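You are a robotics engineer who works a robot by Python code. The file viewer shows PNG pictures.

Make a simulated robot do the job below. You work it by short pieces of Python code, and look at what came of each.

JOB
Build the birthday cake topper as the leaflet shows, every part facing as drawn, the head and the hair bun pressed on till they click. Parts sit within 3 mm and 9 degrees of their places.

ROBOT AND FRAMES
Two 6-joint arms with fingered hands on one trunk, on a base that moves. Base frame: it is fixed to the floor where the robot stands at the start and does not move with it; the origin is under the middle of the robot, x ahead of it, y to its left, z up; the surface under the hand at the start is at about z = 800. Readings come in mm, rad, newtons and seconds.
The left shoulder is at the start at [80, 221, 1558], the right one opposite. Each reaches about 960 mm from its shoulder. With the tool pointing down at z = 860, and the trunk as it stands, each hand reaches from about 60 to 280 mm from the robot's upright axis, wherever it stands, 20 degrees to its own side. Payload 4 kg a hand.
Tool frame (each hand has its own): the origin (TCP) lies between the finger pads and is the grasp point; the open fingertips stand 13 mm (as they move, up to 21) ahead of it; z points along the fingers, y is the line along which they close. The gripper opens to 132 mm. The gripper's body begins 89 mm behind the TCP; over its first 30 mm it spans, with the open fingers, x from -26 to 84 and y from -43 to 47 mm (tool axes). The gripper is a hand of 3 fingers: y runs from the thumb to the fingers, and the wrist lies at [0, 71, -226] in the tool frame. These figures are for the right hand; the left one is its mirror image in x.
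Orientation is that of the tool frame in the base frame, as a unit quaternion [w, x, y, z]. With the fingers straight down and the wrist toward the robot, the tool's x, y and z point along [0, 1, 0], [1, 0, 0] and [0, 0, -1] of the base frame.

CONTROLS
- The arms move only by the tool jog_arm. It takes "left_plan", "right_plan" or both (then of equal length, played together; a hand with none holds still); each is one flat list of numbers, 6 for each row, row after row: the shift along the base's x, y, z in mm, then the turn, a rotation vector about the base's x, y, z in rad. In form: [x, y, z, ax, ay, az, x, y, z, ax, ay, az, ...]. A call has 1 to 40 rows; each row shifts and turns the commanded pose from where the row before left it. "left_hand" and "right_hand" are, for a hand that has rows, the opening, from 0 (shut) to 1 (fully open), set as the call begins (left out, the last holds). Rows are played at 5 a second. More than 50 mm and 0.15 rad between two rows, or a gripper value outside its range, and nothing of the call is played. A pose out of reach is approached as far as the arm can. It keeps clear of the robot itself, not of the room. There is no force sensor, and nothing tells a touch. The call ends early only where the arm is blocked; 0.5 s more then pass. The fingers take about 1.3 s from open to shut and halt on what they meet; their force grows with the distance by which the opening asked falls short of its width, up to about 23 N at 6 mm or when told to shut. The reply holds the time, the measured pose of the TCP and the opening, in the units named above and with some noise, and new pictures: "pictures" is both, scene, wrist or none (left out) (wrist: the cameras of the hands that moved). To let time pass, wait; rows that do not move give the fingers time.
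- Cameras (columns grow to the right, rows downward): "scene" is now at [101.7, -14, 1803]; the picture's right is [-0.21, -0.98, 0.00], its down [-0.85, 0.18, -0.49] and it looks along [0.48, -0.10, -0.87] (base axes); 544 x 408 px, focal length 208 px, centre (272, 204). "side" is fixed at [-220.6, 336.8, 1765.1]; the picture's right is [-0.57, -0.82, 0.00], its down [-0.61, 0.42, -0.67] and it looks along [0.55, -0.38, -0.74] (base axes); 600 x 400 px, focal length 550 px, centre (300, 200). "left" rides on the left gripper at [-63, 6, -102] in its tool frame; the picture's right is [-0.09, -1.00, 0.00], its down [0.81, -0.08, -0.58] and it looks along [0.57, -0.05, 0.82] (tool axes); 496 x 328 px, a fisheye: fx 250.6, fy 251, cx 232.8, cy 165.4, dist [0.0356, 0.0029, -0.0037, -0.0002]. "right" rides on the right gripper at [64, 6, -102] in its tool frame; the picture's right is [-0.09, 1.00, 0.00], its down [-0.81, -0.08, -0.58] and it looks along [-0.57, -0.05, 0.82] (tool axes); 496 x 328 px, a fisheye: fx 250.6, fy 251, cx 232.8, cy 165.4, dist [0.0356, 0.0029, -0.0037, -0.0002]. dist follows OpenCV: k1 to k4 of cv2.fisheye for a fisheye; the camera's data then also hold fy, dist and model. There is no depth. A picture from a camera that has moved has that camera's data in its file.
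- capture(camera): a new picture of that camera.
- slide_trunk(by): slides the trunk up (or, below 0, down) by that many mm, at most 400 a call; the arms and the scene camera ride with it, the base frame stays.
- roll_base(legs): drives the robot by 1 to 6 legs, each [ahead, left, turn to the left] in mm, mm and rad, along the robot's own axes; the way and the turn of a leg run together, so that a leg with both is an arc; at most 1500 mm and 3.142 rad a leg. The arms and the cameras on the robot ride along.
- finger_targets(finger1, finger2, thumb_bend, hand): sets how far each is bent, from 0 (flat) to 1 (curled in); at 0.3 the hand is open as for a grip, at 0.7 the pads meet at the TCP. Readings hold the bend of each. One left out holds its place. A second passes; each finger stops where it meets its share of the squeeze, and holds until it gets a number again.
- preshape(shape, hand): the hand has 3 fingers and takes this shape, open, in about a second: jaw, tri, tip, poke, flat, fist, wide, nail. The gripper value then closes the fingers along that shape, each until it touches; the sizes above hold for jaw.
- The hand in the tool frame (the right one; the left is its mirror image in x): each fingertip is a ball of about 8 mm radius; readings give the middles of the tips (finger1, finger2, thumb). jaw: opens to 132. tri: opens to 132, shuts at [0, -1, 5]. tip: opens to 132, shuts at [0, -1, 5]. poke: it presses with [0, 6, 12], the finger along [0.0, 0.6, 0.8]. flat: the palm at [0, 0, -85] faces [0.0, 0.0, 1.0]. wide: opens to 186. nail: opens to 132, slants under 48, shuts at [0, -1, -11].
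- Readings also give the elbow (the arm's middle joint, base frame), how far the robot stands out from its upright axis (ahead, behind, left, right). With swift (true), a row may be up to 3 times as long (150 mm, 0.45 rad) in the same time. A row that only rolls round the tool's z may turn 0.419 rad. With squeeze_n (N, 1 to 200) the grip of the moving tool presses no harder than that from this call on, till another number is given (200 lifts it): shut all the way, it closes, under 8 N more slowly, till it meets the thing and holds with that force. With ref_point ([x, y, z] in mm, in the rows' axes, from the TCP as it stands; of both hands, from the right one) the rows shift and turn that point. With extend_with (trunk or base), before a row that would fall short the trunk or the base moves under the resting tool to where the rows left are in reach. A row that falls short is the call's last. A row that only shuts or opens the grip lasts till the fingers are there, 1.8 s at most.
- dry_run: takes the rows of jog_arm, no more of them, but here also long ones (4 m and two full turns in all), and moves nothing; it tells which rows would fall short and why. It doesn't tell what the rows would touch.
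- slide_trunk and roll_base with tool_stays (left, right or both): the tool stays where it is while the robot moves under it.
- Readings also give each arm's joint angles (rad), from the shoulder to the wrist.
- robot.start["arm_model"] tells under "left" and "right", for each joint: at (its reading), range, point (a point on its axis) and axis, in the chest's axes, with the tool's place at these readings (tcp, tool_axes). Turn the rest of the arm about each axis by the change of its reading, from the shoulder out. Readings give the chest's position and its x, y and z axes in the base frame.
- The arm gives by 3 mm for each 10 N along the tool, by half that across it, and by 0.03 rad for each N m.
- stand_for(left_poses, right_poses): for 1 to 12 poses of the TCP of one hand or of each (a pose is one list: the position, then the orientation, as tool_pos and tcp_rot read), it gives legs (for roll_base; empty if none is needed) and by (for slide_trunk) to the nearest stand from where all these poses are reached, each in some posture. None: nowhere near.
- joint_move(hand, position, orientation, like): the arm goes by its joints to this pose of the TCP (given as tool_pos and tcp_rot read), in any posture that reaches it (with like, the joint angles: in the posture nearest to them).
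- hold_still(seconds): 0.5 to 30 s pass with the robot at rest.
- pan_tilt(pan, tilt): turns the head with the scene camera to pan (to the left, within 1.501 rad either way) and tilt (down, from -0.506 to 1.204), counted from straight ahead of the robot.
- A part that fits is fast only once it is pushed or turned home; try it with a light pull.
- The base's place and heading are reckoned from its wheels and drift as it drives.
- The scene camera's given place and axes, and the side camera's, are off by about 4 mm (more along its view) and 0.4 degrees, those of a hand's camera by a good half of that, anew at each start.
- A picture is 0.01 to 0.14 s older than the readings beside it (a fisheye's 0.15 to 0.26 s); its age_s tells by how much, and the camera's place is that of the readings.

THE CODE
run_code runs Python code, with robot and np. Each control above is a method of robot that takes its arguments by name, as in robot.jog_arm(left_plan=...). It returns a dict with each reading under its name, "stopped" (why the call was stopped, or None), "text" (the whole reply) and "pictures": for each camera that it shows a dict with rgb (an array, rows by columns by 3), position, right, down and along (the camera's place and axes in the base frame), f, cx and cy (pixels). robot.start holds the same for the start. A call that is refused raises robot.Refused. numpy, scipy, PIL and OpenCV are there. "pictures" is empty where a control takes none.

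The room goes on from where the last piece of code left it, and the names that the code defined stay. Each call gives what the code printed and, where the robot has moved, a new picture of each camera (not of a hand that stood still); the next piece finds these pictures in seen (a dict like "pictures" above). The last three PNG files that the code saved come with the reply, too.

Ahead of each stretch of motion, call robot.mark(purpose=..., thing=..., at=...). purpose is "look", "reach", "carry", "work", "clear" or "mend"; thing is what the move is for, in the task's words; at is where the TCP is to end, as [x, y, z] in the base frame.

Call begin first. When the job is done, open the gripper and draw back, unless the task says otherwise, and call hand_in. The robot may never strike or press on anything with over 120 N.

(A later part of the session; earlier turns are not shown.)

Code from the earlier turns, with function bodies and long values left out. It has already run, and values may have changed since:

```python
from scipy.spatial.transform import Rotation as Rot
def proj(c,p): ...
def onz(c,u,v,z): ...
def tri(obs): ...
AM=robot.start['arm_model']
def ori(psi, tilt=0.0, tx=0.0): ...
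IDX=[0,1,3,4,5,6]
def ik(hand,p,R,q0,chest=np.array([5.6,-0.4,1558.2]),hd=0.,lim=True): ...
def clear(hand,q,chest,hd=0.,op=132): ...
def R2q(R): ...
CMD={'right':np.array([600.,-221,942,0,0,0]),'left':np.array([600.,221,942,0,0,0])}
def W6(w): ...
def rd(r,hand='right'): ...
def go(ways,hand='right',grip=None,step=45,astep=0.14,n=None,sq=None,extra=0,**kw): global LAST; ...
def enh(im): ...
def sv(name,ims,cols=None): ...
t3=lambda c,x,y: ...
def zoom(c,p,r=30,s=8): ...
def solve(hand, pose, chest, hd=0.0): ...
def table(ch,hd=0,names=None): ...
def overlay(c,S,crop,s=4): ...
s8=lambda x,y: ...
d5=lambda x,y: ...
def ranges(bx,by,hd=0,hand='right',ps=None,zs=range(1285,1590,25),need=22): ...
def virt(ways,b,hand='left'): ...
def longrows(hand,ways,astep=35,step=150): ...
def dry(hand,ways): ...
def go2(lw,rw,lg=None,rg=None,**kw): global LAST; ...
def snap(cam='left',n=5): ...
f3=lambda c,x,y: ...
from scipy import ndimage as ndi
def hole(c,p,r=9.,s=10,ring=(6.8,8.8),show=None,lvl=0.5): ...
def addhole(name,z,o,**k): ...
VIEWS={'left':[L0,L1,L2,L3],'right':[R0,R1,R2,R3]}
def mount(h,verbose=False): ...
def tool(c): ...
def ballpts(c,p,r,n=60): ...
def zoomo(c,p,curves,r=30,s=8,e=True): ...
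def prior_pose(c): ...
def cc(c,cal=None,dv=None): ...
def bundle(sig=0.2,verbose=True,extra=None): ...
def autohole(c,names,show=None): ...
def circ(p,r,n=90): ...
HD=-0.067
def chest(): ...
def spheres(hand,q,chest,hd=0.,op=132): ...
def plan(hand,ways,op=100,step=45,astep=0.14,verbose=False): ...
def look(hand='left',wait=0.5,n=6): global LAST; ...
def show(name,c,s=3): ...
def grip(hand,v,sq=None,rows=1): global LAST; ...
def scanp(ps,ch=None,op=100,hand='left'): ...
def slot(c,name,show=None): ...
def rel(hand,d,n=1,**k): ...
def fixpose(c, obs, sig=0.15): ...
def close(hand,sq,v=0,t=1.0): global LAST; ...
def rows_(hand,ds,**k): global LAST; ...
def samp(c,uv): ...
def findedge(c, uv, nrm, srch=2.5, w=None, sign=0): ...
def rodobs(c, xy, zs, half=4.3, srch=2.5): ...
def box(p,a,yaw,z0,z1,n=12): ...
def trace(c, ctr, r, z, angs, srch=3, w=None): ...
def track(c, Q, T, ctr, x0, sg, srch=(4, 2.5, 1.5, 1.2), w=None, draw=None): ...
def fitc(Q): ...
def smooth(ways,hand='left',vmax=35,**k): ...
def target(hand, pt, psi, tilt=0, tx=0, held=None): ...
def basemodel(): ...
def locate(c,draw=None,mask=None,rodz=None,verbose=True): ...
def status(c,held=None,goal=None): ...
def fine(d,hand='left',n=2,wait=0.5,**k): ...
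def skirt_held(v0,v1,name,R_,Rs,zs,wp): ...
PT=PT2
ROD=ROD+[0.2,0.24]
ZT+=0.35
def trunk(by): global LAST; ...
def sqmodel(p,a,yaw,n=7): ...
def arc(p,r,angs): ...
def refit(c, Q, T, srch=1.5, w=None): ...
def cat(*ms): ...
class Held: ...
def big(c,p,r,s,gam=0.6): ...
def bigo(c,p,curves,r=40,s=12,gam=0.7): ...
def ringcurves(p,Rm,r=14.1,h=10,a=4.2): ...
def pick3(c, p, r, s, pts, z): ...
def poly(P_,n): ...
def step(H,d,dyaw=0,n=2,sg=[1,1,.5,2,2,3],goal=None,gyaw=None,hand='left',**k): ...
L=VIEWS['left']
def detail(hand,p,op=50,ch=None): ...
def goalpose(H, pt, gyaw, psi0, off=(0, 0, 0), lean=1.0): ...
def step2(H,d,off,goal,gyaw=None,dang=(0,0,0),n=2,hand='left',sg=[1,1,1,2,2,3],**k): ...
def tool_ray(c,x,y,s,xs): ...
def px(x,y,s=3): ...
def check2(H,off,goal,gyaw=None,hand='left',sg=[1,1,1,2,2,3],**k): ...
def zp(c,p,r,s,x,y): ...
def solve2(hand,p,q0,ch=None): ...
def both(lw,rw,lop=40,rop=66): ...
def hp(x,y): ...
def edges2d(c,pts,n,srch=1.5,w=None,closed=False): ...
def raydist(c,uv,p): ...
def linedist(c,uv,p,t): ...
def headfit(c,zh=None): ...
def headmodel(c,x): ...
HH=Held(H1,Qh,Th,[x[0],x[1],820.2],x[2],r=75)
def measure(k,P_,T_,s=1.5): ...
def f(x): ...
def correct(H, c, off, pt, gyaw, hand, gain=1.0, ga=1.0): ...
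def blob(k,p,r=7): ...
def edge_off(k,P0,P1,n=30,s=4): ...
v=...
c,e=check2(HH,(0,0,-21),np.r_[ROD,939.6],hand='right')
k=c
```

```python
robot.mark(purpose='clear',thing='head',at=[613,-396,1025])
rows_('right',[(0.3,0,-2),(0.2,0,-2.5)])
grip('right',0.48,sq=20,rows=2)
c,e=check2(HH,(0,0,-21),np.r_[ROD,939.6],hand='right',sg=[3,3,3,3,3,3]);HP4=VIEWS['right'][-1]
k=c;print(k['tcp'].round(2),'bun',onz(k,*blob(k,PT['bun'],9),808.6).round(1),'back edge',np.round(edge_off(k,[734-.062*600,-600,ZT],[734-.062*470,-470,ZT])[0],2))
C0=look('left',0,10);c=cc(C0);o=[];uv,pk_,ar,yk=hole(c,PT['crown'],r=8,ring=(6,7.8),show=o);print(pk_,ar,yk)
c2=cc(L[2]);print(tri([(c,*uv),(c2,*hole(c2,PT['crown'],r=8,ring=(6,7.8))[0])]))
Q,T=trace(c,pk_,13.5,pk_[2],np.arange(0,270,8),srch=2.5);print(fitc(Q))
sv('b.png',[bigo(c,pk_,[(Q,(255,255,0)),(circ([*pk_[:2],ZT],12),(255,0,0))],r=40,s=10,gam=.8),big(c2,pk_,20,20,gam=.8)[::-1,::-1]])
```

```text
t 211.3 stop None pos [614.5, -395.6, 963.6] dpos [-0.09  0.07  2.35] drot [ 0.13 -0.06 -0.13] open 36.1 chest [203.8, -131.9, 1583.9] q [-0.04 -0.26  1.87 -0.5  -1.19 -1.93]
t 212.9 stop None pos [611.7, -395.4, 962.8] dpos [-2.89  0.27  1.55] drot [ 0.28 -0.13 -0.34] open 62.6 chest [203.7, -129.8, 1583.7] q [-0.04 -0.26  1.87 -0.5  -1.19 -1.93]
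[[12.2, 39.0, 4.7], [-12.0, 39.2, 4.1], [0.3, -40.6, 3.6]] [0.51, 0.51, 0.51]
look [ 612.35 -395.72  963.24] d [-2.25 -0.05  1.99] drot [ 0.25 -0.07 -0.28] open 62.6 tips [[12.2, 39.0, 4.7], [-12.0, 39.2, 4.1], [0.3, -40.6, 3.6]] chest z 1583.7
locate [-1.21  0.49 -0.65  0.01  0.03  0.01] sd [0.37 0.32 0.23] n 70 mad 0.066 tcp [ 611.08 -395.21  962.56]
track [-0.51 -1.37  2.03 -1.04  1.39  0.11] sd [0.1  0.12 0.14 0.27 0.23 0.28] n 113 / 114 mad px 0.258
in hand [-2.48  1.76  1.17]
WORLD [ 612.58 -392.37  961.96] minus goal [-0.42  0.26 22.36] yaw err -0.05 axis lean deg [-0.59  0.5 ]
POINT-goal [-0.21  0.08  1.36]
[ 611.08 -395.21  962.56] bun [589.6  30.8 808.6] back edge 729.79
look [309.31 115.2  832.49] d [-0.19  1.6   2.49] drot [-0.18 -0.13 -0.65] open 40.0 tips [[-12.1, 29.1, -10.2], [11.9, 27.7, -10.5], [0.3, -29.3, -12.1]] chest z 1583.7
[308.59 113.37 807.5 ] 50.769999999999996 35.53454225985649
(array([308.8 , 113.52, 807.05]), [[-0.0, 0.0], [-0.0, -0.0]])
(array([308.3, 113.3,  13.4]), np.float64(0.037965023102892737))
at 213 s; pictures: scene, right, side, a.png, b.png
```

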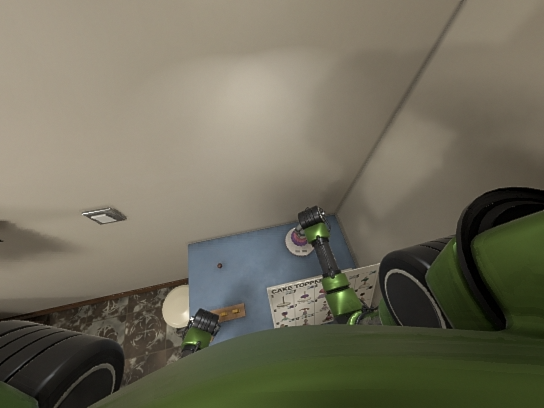

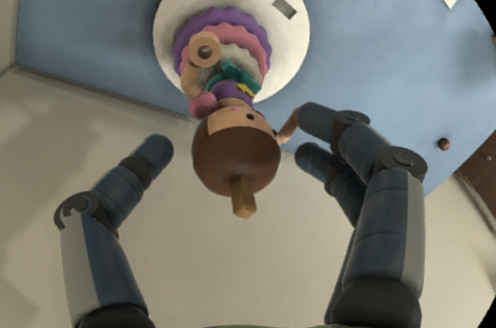

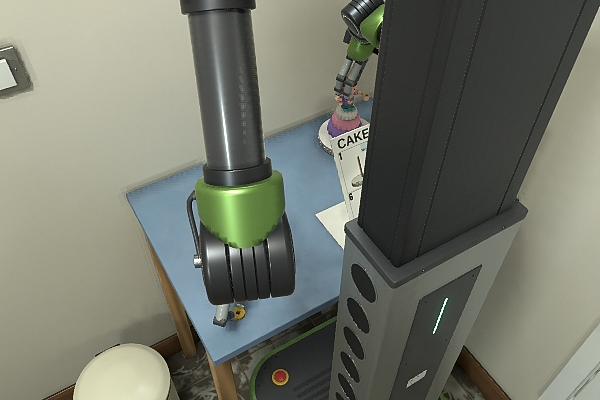

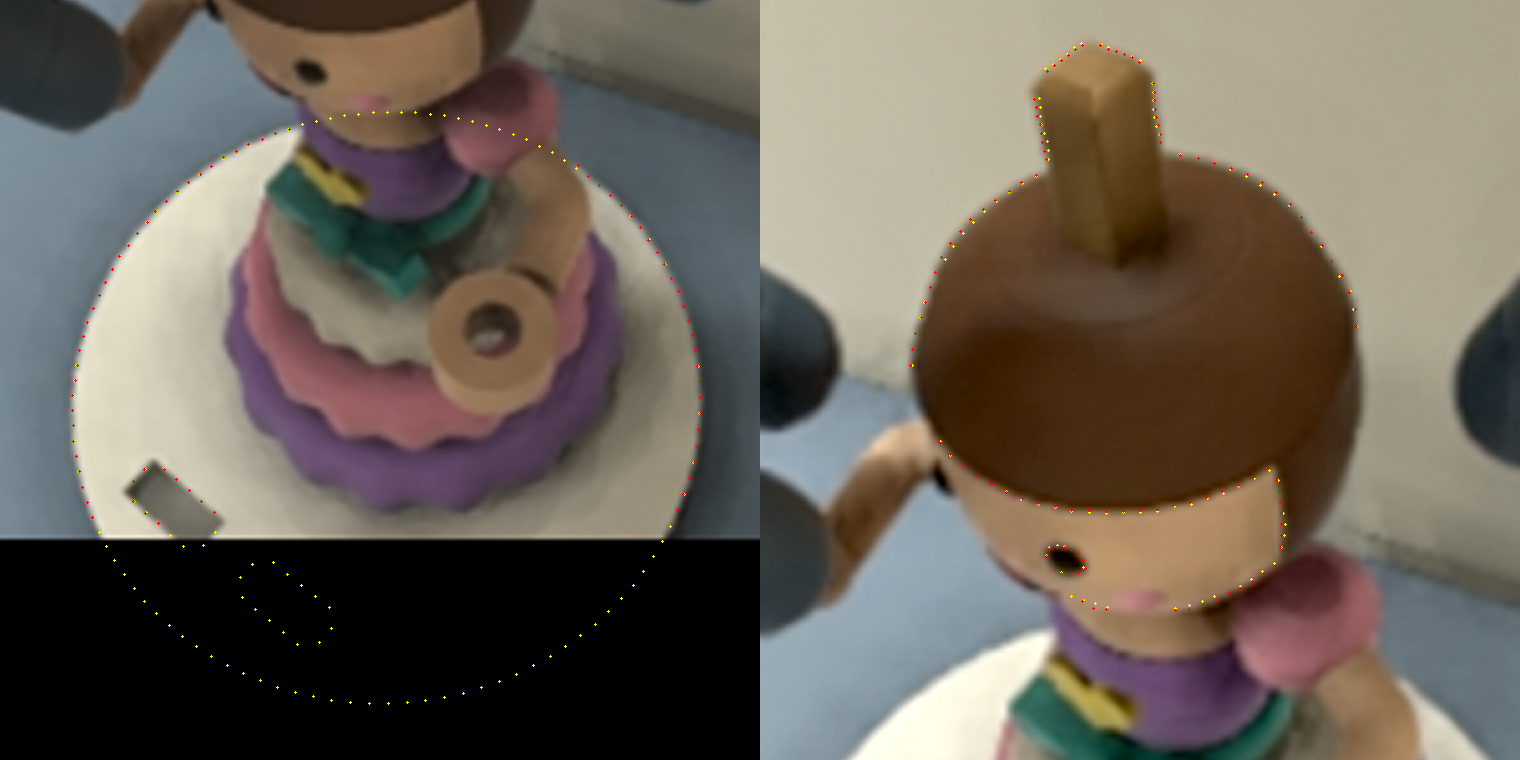

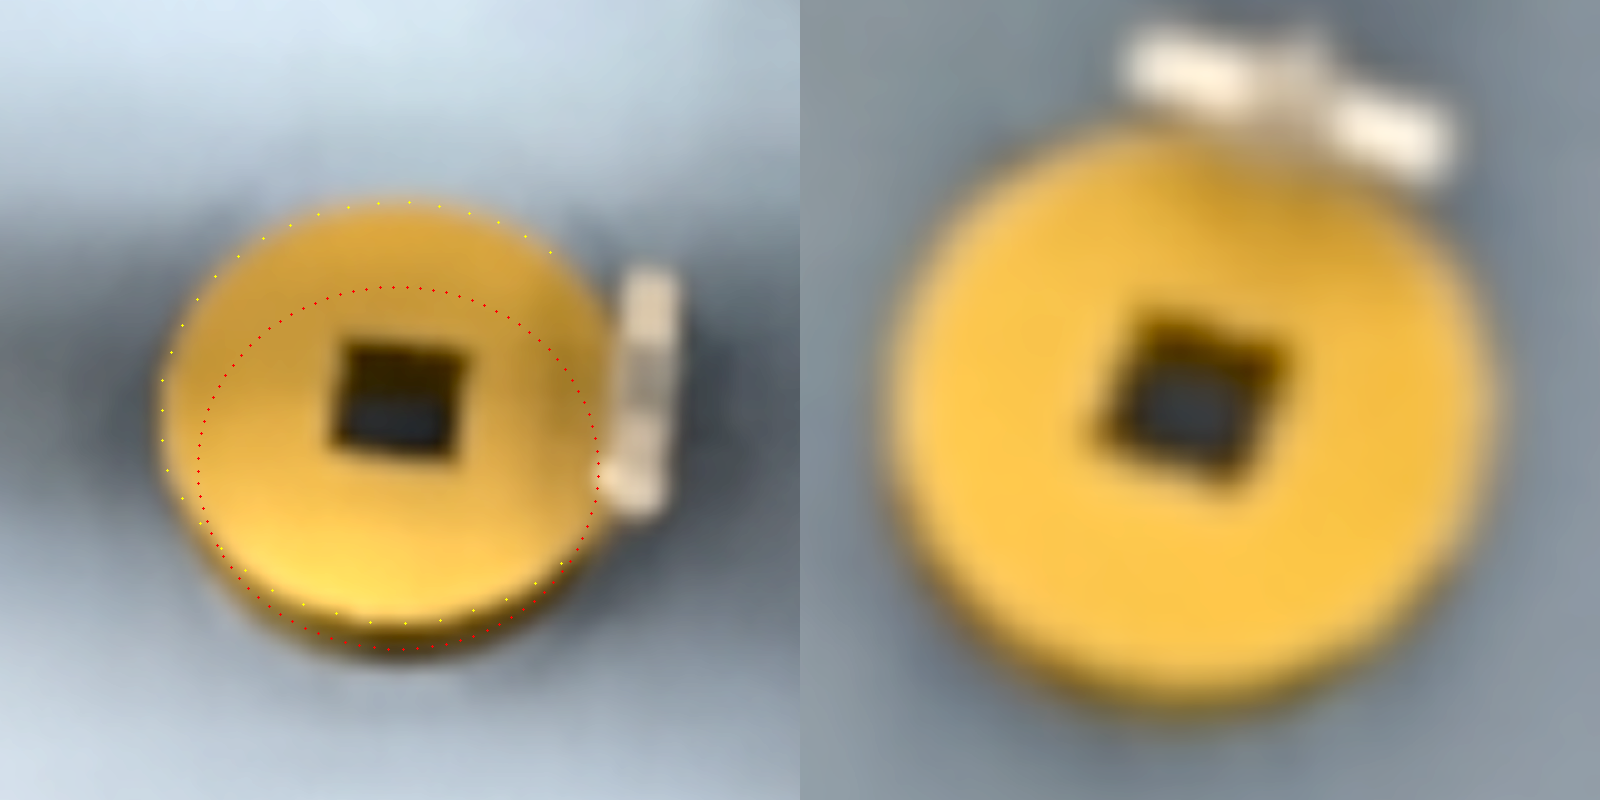

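```python
cr=CMD['right'].copy()
rw=[cr+W6((0,0,58)),[575,-415,1075,108,7,-5],[490,-436,1104,96,2,-4],[400,-440,1108,90,-4,-2],[290,-452,1098,92,-17,8],[222.8,-470.7,1087,90.9,-26,12]]
ax=np.array([308.7,113.45]);yv=np.array([np.cos(np.radians(-54.5)),np.sin(np.radians(-54.5))])
t_=ax-0.8*yv-[-0.2,1.0]
lw=[[*t_,812,-54,0,0],[*t_,799.5,-54,0,0]]
print(lw);ok=plan('right',rw,op=63);both(lw,rw)
```

```text
[[np.float64(308.43543763543124), np.float64(113.10129241468506), 812, -54, 0, 0], [np.float64(308.43543763543124), np.float64(113.10129241468506), 799.5, -54, 0, 0]]
11 rows; clear [60. 60. 41.] err 0.2 q [-0.11 -0.98  2.45 -0.93 -1.81 -1.84] | every row is in reach
11 11 11 gap between arms [328. 330. 331. 330. 329. 327. 326. 325. 328. 338. 346. 341.]
every row is in reach
at 213 s; pictures: scene, side
```

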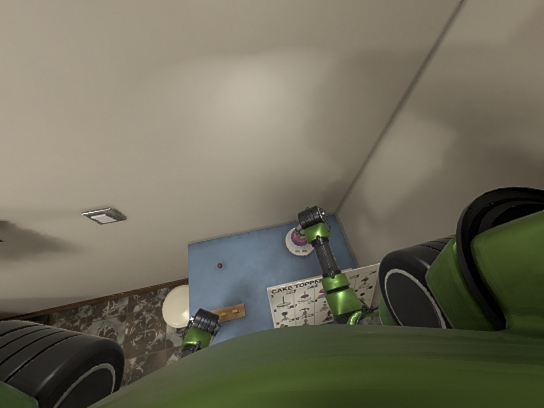

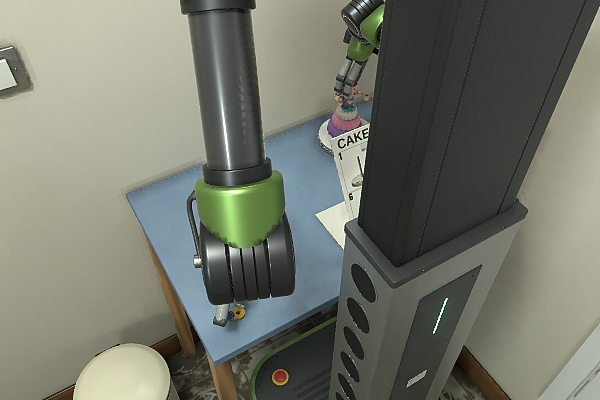

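```python
robot.mark(purpose='reach',thing='crown',at=[308.4,113.8,797])
go2(lw,rw)
C1=look('left',0.5,10);c=cc(C1);uv,pk_,ar,yk=hole(c,[308.7,113.45,807.15],r=8,ring=(6,7.8));print(pk_,ar,yk,c['Rt'].T@(pk_-c['tcp']));show('a.png',C1,3)
```

```text
t 216.9 stop None pos [307.4, 115.0, 801.7] dpos [-1.04  1.9   2.2 ] drot [-0.22 -0.07 -0.62] open 40.0 chest [200.9, -130.1, 1584.9] q [-0.43 -0.64  1.58 -0.28 -1.58 -0.36]
t 216.9 stop None pos [221.4, -470.8, 1091.2] dpos [-1.4 -0.1  4.2] drot [ 0.21  0.09 -0.43] open 62.6 chest [200.9, -130.1, 1584.9] q [-0.12 -0.99  2.46 -0.93 -1.81 -1.83]
look [307.39 114.69 801.59] d [-1.04  1.59  2.09] drot [-0.15 -0.1  -0.56] open 40.0 tips [[-12.1, 29.1, -10.2], [11.9, 27.7, -10.5], [0.3, -29.3, -12.1]] chest z 1584.9
[308.25 113.78 807.15] 52.160000000000004 36.020935855609586 [ 0.17  1.26 -5.56]
at 217 s; pictures: scene, right, left, side, a.png
```

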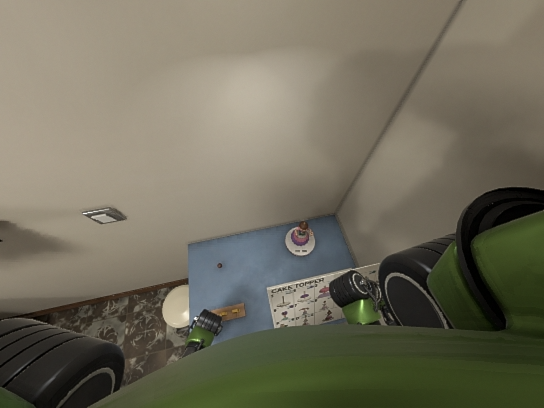

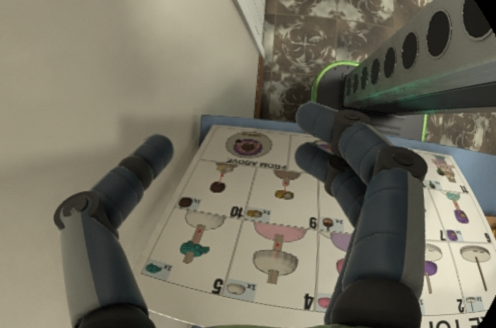

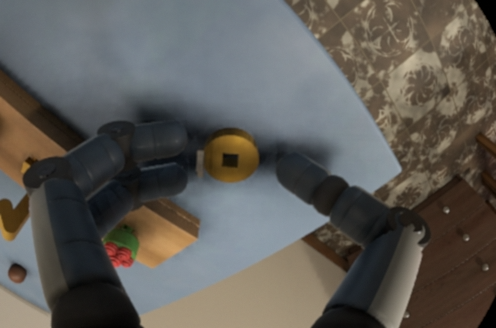

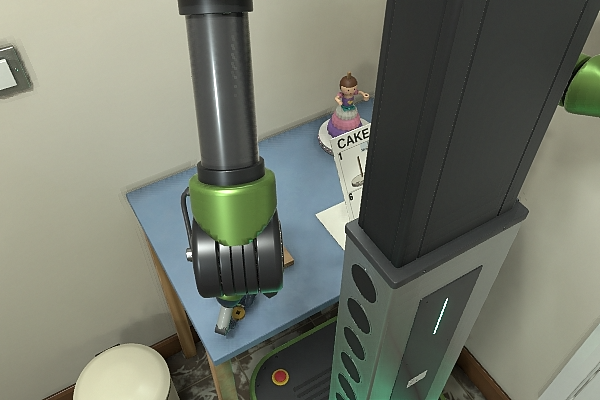

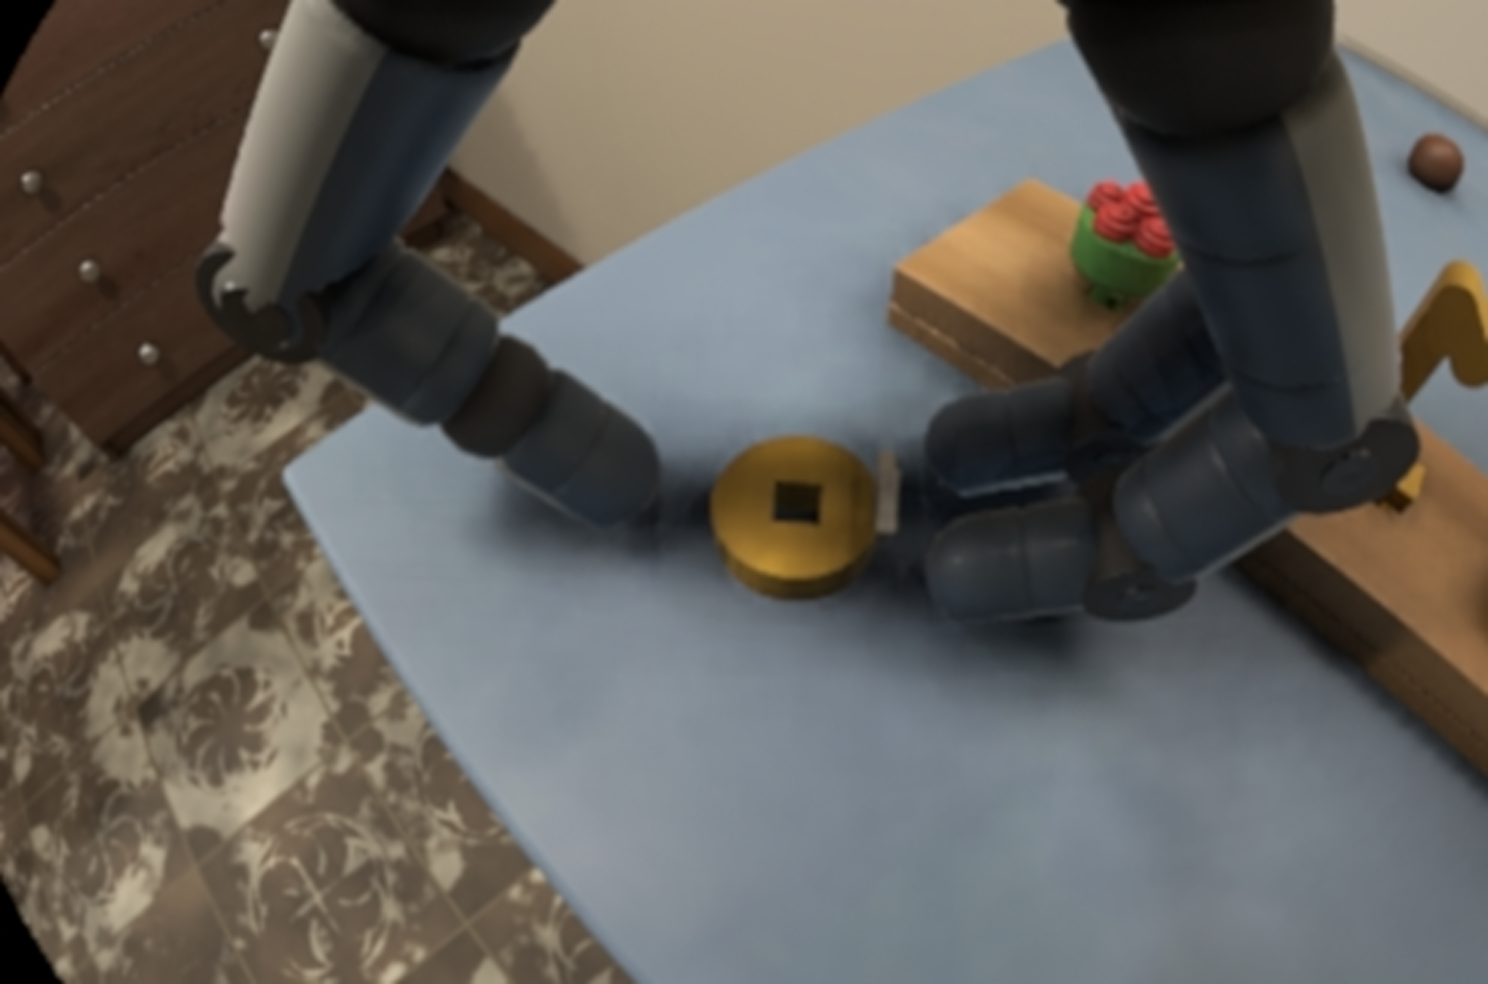

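```python
rows_('left',[(0,0,-3),(0,0,-1.5),(0,0,-1.2)])
close('left',5)
C2=look('left',0,10);c=cc(C2);show('a.png',C2,3);uv,pk_,ar,yk=hole(c,[308.7,113.45,807.15],r=8,ring=(6,7.8));print(pk_,ar,yk,c['Rt'].T@(pk_-c['tcp']))
```

```text
t 218.4 stop None pos [306.8, 113.7, 797.3] dpos [-1.64  0.6   3.5 ] drot [ 0.04 -0.11 -0.72] open 40.3 chest [200.9, -130.5, 1585.1] q [-0.44 -0.63  1.56 -0.28 -1.57 -0.35]
t 219.3 stop None pos [306.2, 115.0, 798.3] dpos [-2.24  1.9   4.5 ] drot [ 0.22  0.07 -0.62] open 25.4 chest [200.4, -130.4, 1585.0] q [-0.44 -0.64  1.56 -0.28 -1.58 -0.35]
[[-11.0, 18.9, -11.1], [12.6, 18.7, -9.9], [0.3, -23.0, -11.7]] [0.68, 0.68, 0.48]
   220.3 23.3 [[-11.6, 16.2, -11.5], [12.1, 18.0, -10.3], [-0.6, -22.0, -13.1]] [306.4, 113.4, 796.0]
   220.8 23.3 [[-11.6, 16.2, -11.5], [12.1, 18.0, -10.3], [-0.6, -22.0, -13.1]] [306.3, 113.4, 796.0]
look [306.92 113.74 796.49] d [-1.51  0.64  2.69] drot [ 0.09 -0.01 -0.57] open 23.3 tips [[-11.6, 16.2, -11.5], [12.1, 18.0, -10.3], [-0.6, -22.0, -13.1]] chest z 1585.0
[306.03 114.45 807.15] 51.52 43.89255336407981 [ -0.31  -1.1  -10.66]
at 221 s; pictures: scene, left, side, a.png
```

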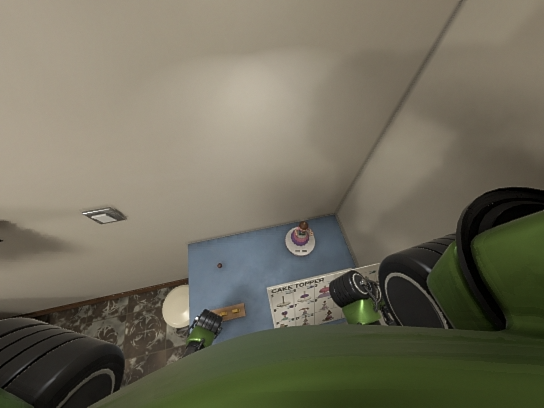

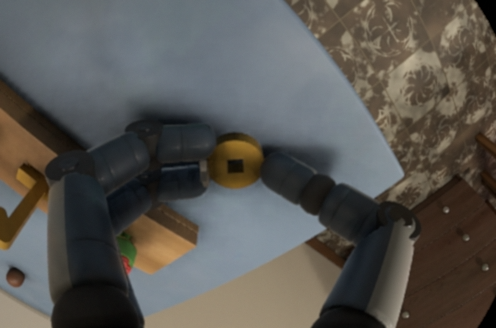

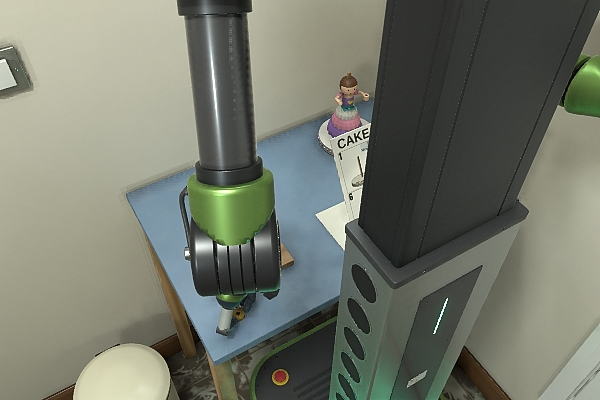

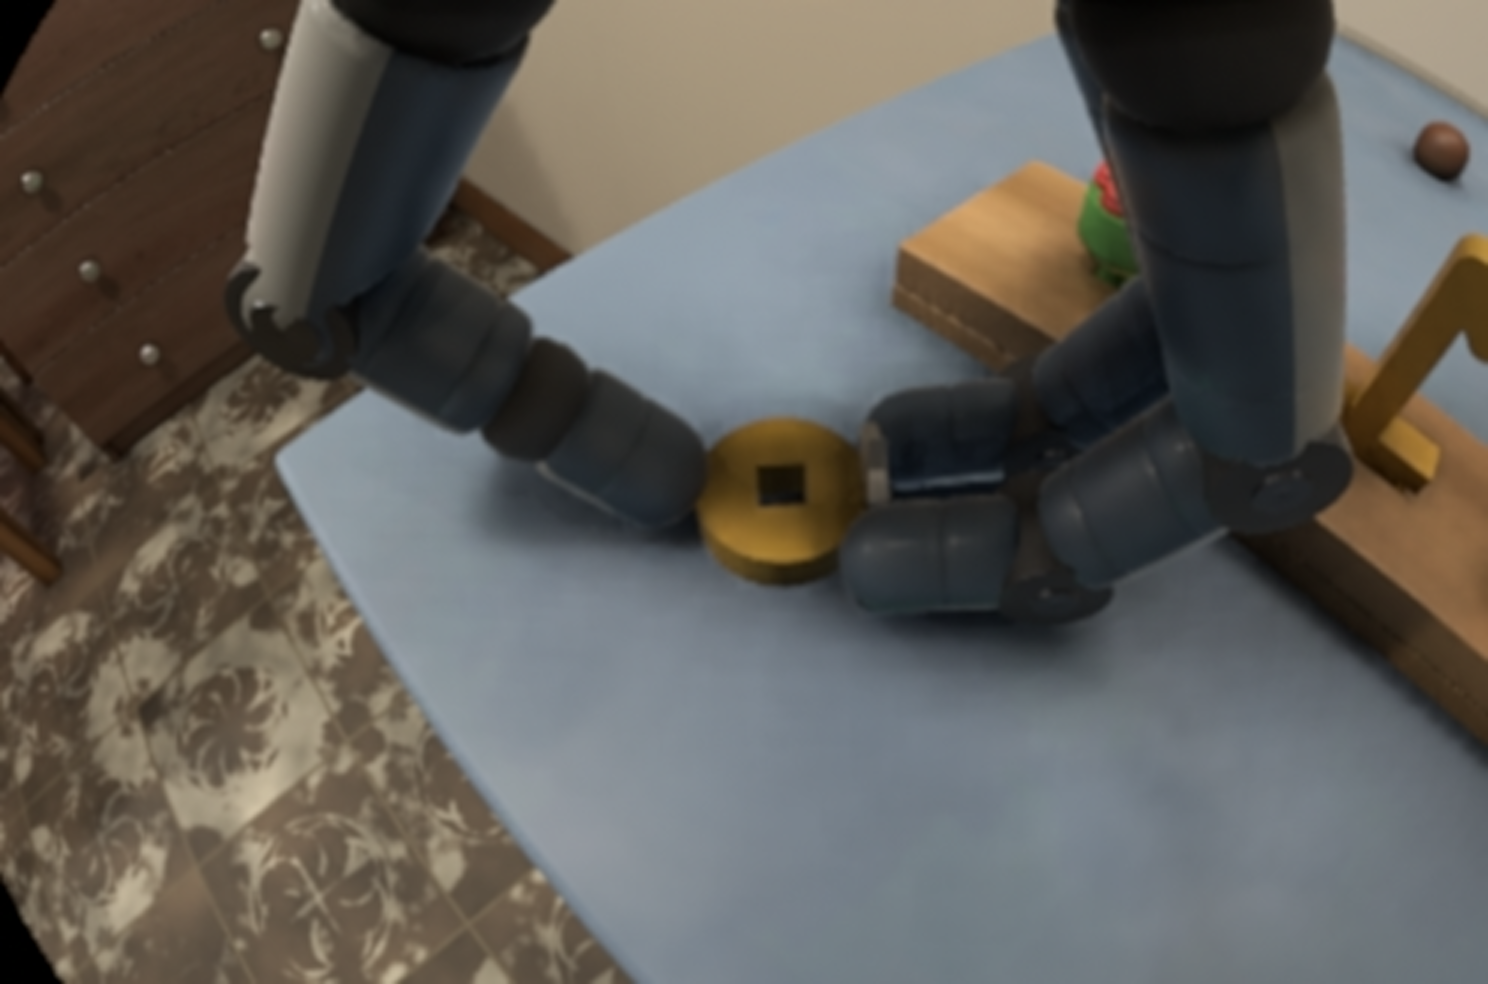

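```python
c=cc(C2);m1=trace(c,pk_,13.4,807.15,np.r_[np.arange(0,100,7),np.arange(160,270,7)],srch=2);print(fitc(m1[0]))
m2=trace(c,pk_,12.8,ZT,np.arange(180,258,7),srch=2);print(fitc(m2[0]),np.hypot(*(m2[0][:,:2]-pk_[:2]).T))
Qc,Tc=cat(sqmodel(pk_,3.58,yk),m1,m2)
HC=Held(C2,Qc,Tc,pk_,yk-90,r=48)
robot.mark(purpose='carry',thing='crown',at=[614,-393,981])
rows_('left',[(0,0,3),(0,0,4),(0,0,6),(0,0,8)])
C3=look('left',0.5,10);HC.see(C3);print(HC.R[:,2],Rot.from_matrix(HC.R).as_euler('xyz',degrees=True));show('b.png',C3,2)
```

```text
(array([305.89, 114.25,  13.31]), np.float64(0.04671618617227047))
(array([306.5 , 114.64,  13.66]), np.float64(0.031009153175366677)) [13.18 13.16 13.22 13.13 13.28 13.1  13.18 13.16 13.23 13.26 13.4  13.33]
track [ 0.09  0.12 -0.29  0.26 -0.25  0.35] sd [0.16 0.15 0.34 0.63 0.56 0.92] n 70 / 70 mad px 0.077
t 222.1 stop None pos [306.6, 113.6, 817.5] dpos [-1.84  0.5   2.7 ] drot [-0.18 -0.18 -0.62] open 8.8 chest [200.9, -130.3, 1584.9] q [-0.44 -0.67  1.64 -0.28 -1.62 -0.36]
look [307.5  112.96 817.28] d [-0.94 -0.14  2.48] drot [-0.16 -0.21 -0.59] open 0.0 tips [[-11.5, 3.9, -10.9], [12.1, 4.8, -10.2], [0.1, -7.1, -12.3]] chest z 1584.9
track [-0.23  1.44 -0.18  1.55  5.55 -1.35] sd [0.29 0.27 0.59 1.18 1.06 2.29] n 38 / 70 mad px 0.235
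in hand [  0.2   -2.37 -10.77]
[ 0.07  0.08 -0.99] [176.57  -4.84  83.39]
at 223 s; pictures: scene, left, side, a.png, b.png
```

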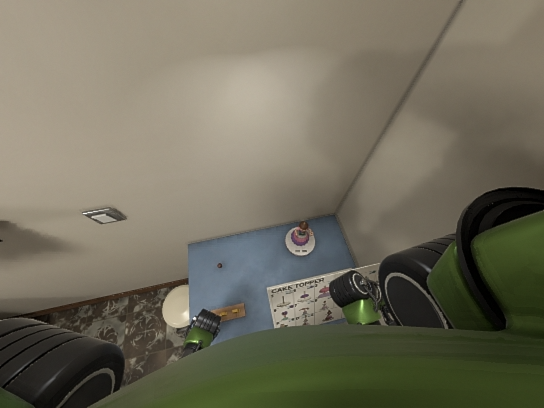

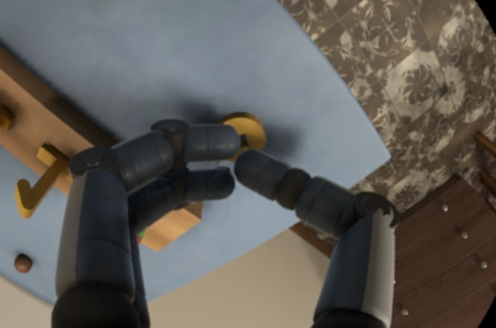

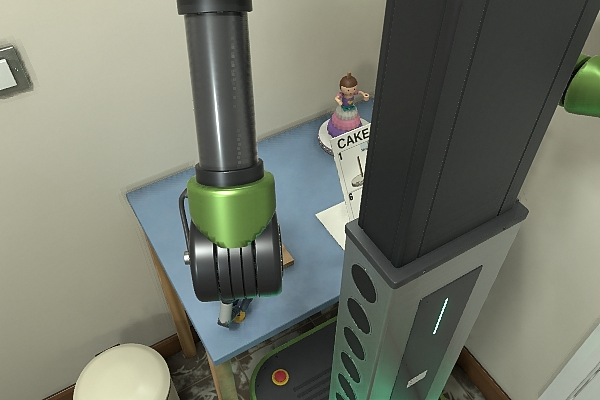

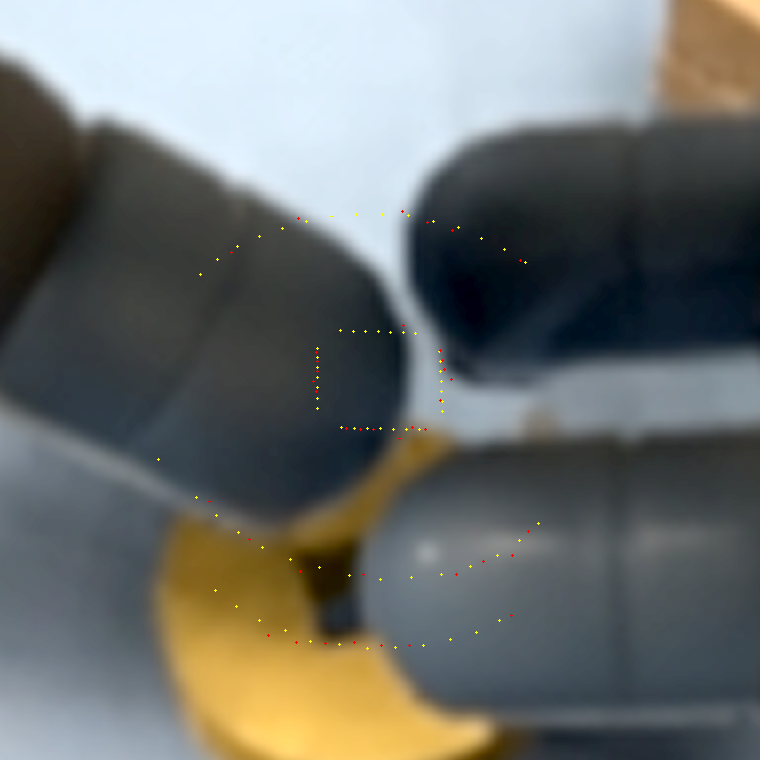

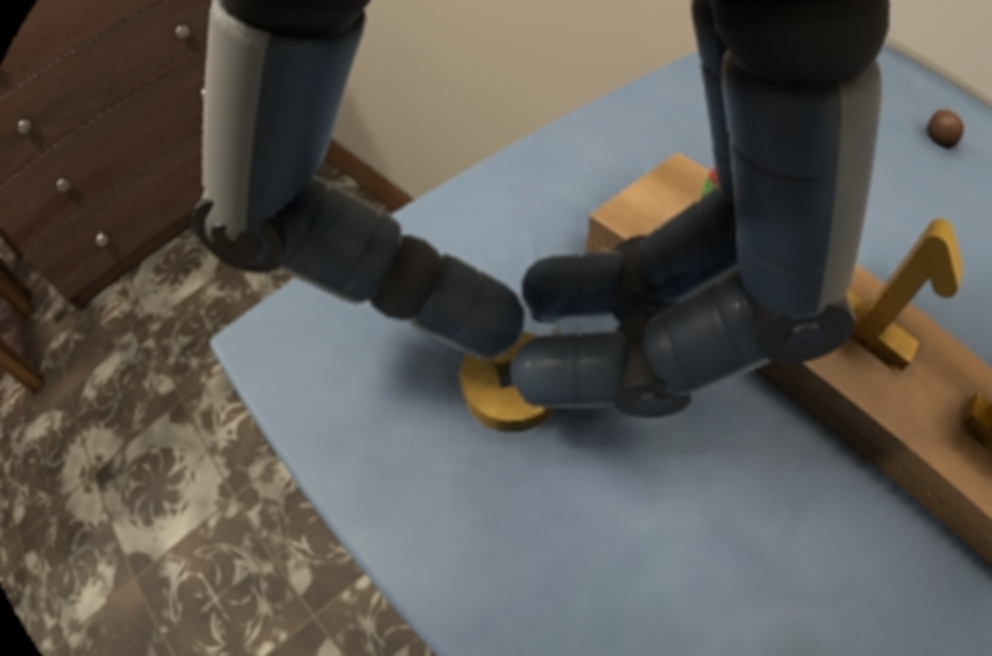

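```python
def solve3(p,q0,ch,hand='left',op=40):
    q,e=ik(hand,np.array(p[:3],float),ori(*p[3:]),np.array(q0,float),ch,HD,lim=False)
    rg=np.array(AM[hand]['range']);m=np.minimum(q-rg[:,0],rg[:,1]-q)[IDX];m[2]=min(m[2],q[3]-0.35)
    print(np.round(p),'e',round(e),'m',round(m.min(),2),IDX[m.argmin()],clear(hand,q,ch,HD,op),q[IDX]);return q
for back in (60,80,100):
    ch=chest()-back*np.array([np.cos(HD),np.sin(HD),0]);print(back,ch)
    for ps in (-130,-140): solve3([306,114.4,798,ps,0,0],[-0.6,-0.65,0,1.6,-0.5,-1.0,-1.5],ch)
    for ps in (70,80): solve3([614,-393,985,ps,0,0],[-0.8,0.45,0,1.1,0.6,-1.3,1.9],ch)
    solve3([578,-421,955,-196,0,0],[-1,0.4,0,1,-0.5,-1,-2.1],ch);solve3([540,-390,850,-196,0,0],[-1,0.4,0,1,-0.5,-1,-2.1],ch-[0,0,50])
c=cc(C1);sv('a.png',[big(c,[312,108,810],36,10,gam=.7)[::-1,::-1],big(cc(C2),[310,109,810],36,10,gam=.7)[::-1,::-1]])
```

```text
60 [ 141.03 -126.38 1584.9 ]
[ 306.  114.  798. -130.    0.    0.] e 0 m 0.48 1 [390. 603. 184.] [-0.72 -0.67  1.56 -0.79 -1.12 -1.04]
[ 306.  114.  798. -140.    0.    0.] e 0 m 0.46 1 [382. 611. 195.] [-0.72 -0.69  1.57 -0.86 -1.01 -1.13]
[ 614 -393  985   70    0    0] e 0 m 0.43 3 [ 14. 151. 151.] [-0.73  0.63  0.78  0.69 -1.16  1.81]
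[ 614 -393  985   80    0    0] e 0 m 0.51 3 [ 13. 149. 141.] [-0.74  0.58  0.86  0.63 -1.08  2.  ]
[ 578 -421  955 -196    0    0] e 0 m 0.4 3 [ 61. 152. 124.] [-0.99  0.59  0.75 -0.61 -0.9  -2.09]
[ 540 -390  850 -196    0    0] e 0 m 0.42 3 [101. 181.  27.] [-1.02  0.48  0.77 -0.67 -0.84 -1.98]
80 [ 121.08 -125.04 1584.9 ]
[ 306.  114.  798. -130.    0.    0.] e 0 m 0.52 1 [390. 603. 184.] [-0.49 -0.64  1.55 -0.85 -1.   -1.21]
[ 306.  114.  798. -140.    0.    0.] e 0 m 0.49 1 [382. 611. 195.] [-0.42 -0.66  1.56 -0.92 -0.85 -1.34]
[ 614 -393  985   70    0    0] e 0 m 0.28 3 [ 14. 151. 167.] [-0.71  0.71  0.63  0.71 -1.12  1.75]
[ 614 -393  985   80    0    0] e 0 m 0.39 3 [ 13. 149. 153.] [-0.72  0.65  0.74  0.66 -1.05  1.94]
[ 578 -421  955 -196    0    0] e 0 m 0.3 3 [ 61. 152. 124.] [-0.96  0.65  0.65 -0.62 -0.85 -2.08]
[ 540 -390  850 -196    0    0] e 0 m 0.33 3 [101. 181.  27.] [-0.99  0.53  0.68 -0.68 -0.8  -1.98]
100 [ 101.12 -123.71 1584.9 ]
[ 306.  114.  798. -130.    0.    0.] e 0 m 0.55 1 [390. 603. 184.] [-0.36 -0.6   1.55 -0.87 -0.95 -1.31]
[ 306.  114.  798. -140.    0.    0.] e 0 m 0.53 1 [382. 611. 195.] [-0.29 -0.62  1.55 -0.92 -0.78 -1.46]
[ 614 -393  985   70    0    0] e 0 m 0.04 3 [ 14. 151. 192.] [-0.69  0.83  0.39  0.75 -1.05  1.65]
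[ 614 -393  985   80    0    0] e 0 m 0.23 3 [ 13. 149. 171.] [-0.7   0.74  0.58  0.69 -1.    1.87]
[ 578 -421  955 -196    0    0] e 0 m 0.15 3 [ 61. 152. 124.] [-0.93  0.73  0.5  -0.64 -0.78 -2.06]
[ 540 -390  850 -196    0    0] e 0 m 0.21 3 [101. 181.  28.] [-0.96  0.6   0.56 -0.7  -0.74 -1.97]
at 223 s; pictures: a.png
```

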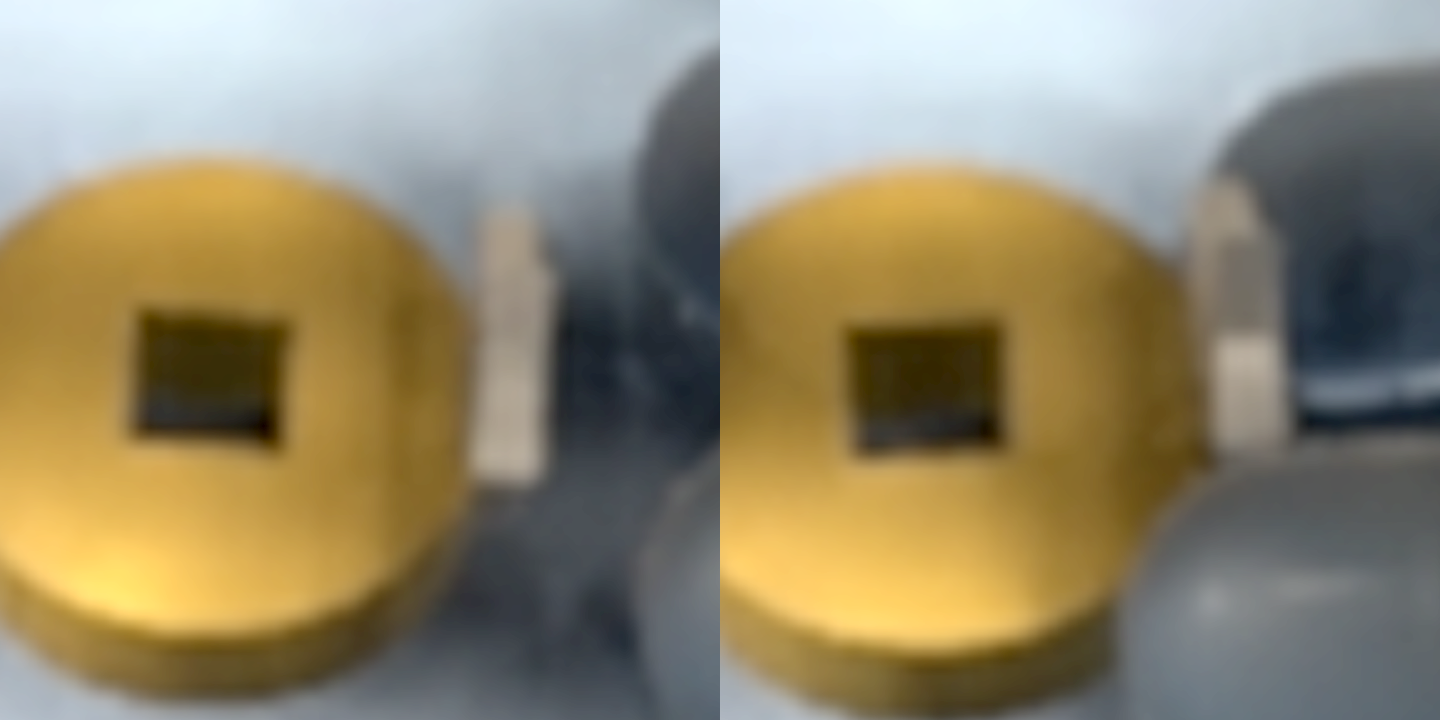

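```python
robot.mark(purpose='mend',thing='crown',at=[307,114,797])
ways=[[308.4,113.1,824,-57,0,0],[307.5,113.5,830,-80,0,0]]
if plan('left',ways,op=40):
    go(ways,'left',grip=0.30,sq=20)
    LAST=robot.roll_base(legs=[[-65,0,0]],tool_stays='left');print(LAST['stopped'],LAST['robot x, y, heading'],LAST['chest position']);rd(LAST,'left');rd(LAST,'right')
    C4=look('left',0.5,10);c=cc(C4);show('a.png',C4,2);print(hole(c,[306,114.4,807.15],r=8,ring=(6,7.8)))
```

```text
4 rows; clear [341. 590. 158.] err 0.3 q [-0.9  -0.71  1.69 -0.27 -1.64 -0.36] | every row is in reach
t 224.3 stop None pos [306.7, 113.3, 831.6] dpos [-0.8 -0.2  1.6] drot [-0.22 -0.13 -0.48] open 39.1 chest [200.8, -130.2, 1584.9] q [-1.02 -0.72  1.71 -0.2  -1.66 -0.26]
None [137.8, -126.2, -0.066] [136.9, -126.1, 1583.8]
t 226.5 stop None pos [306.0, 113.5, 831.7] dpos [-1.5  0.   1.7] drot [-0.22 -0.13 -0.36] open 39.1 chest [136.9, -126.1, 1583.8] q [-0.42 -0.61  1.68 -0.53 -1.54 -0.77]
t 226.5 stop None pos [155.5, -466.4, 1091.4] dpos [-67.3   4.3   4.4] drot [ 0.27 -0.11 -0.18] open 62.6 chest [136.9, -126.1, 1583.8] q [-0.1  -0.99  2.46 -0.93 -1.8  -1.84]
look [305.32 112.3  831.74] d [-2.18 -1.2   1.74] drot [-0.18 -0.21 -0.26] open 39.1 tips [[-12.2, 28.0, -10.9], [11.7, 27.9, -10.6], [-0.7, -27.7, -12.2]] chest z 1584.6
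(array([237.65, 128.4 ]), array([303.26, 114.74, 807.15]), np.float64(53.739999999999995), np.float64(-33.243404061913864))
at 227 s; pictures: scene, right, left, side, a.png
```

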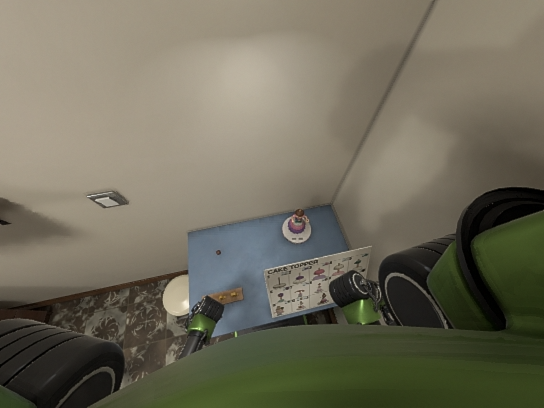

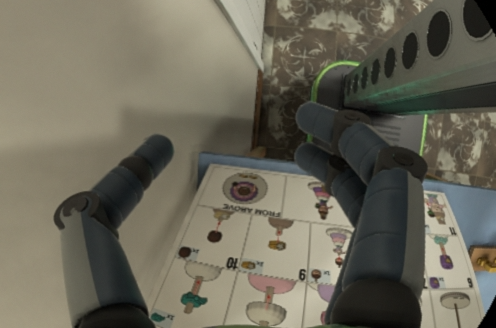

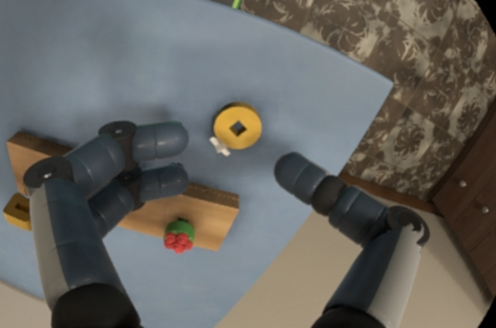

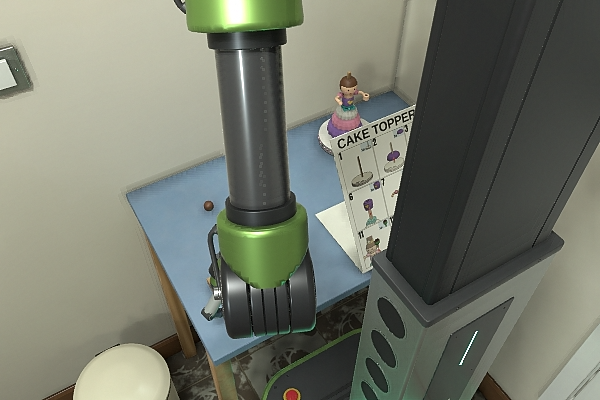

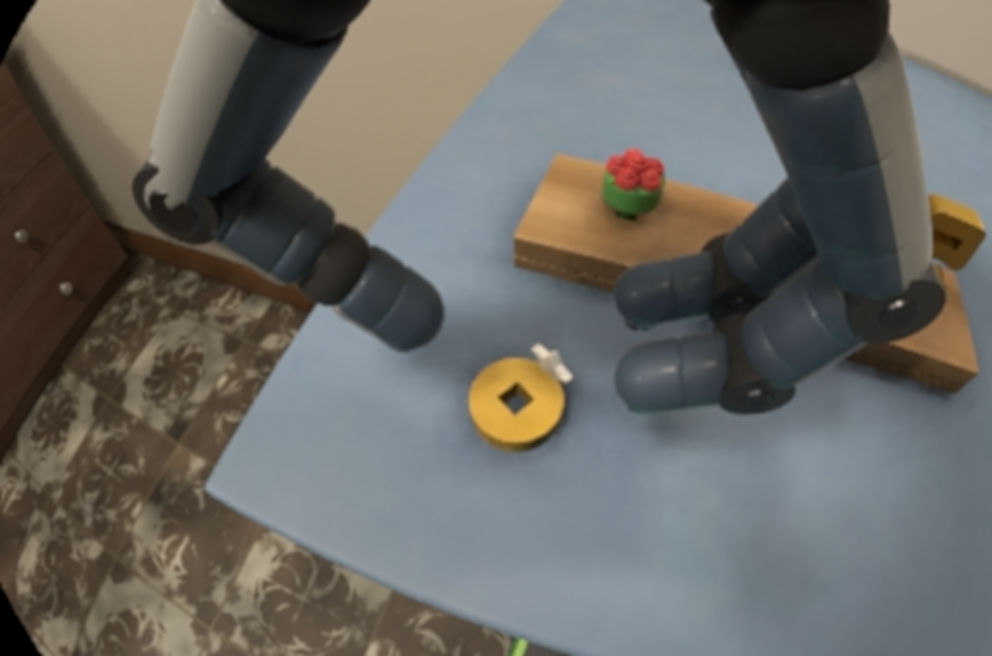

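```python
HD=-0.066;CMD['right']=CMD['right']+W6((-65.2,4.4,0))
ps=-127;yv=np.array([np.cos(np.radians(ps)),np.sin(np.radians(ps))]);t_=np.array([303.4,114.8])-0.5*yv-[-1.6,0.0]
ways=[[*t_,824,-112,0,0],[*t_,812,-125,0,0],[*t_,799.5,ps,0,0]]
if plan('left',ways,op=40,verbose=True):
    go(ways,'left')
    C5=look('left',0.5,10);c=cc(C5);show('a.png',C5,3);uv,pk_,ar,yk=hole(c,[303.4,114.7,807.15],r=8,ring=(6,7.8));print(pk_,ar,yk,c['Rt'].T@(pk_-c['tcp']))
    print(fitc(trace(c,pk_,13.4,807.15,np.arange(10,280,7),srch=2)[0]))
```

```text
[308. 114. 830. -80.   0.   0.] [-0.38 -0.59  1.66 -0.55 -1.53 -0.8 ] 0.3 [370. 590. 158.]
[307. 114. 830. -88.   0.   0.] [-0.43 -0.61  1.67 -0.59 -1.48 -0.85] 0.0 [381. 589. 160.]
[306. 115. 828. -96.   0.   0.] [-0.48 -0.63  1.67 -0.62 -1.42 -0.91] 0.0 [391. 589. 164.]
[ 305.  115.  827. -104.    0.    0.] [-0.53 -0.65  1.67 -0.66 -1.36 -0.96] 0.0 [399. 591. 168.]
[ 305.  115.  824. -111.    0.    0.] [-0.57 -0.66  1.66 -0.7  -1.3  -1.01] 0.0 [399. 593. 174.]
[ 305.  115.  820. -119.    0.    0.] [-0.6  -0.68  1.65 -0.74 -1.22 -1.06] 0.0 [399. 597. 180.]
[ 305.  115.  800. -127.    0.    0.] [-0.62 -0.66  1.57 -0.8  -1.11 -1.08] 0.0 [394. 601. 182.]
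6 rows; clear [370. 589. 158.] err 0.3 q [-0.62 -0.66  1.57 -0.8  -1.11 -1.08] | every row is in reach
t 228.8 stop None pos [303.6, 114.7, 801.3] dpos [-1.7 -0.5  1.8] drot [-0.07  0.15 -0.34] open 39.1 chest [135.5, -126.4, 1584.7] q [-0.73 -0.67  1.58 -0.76 -1.16 -1.02]
look [303.05 114.86 800.7 ] d [-2.25 -0.34  1.2 ] drot [-0.07  0.15 -0.21] open 39.1 tips [[-12.2, 28.0, -10.9], [11.7, 27.9, -10.6], [-0.7, -27.7, -12.2]] chest z 1584.6
[303.42 116.2  807.15] 55.73 -33.1146434027123 [-0.52 -1.27 -6.45]
(array([303.45, 116.12,  13.59]), np.float64(0.0425519885414527))
at 229 s; pictures: scene, left, side, a.png
```

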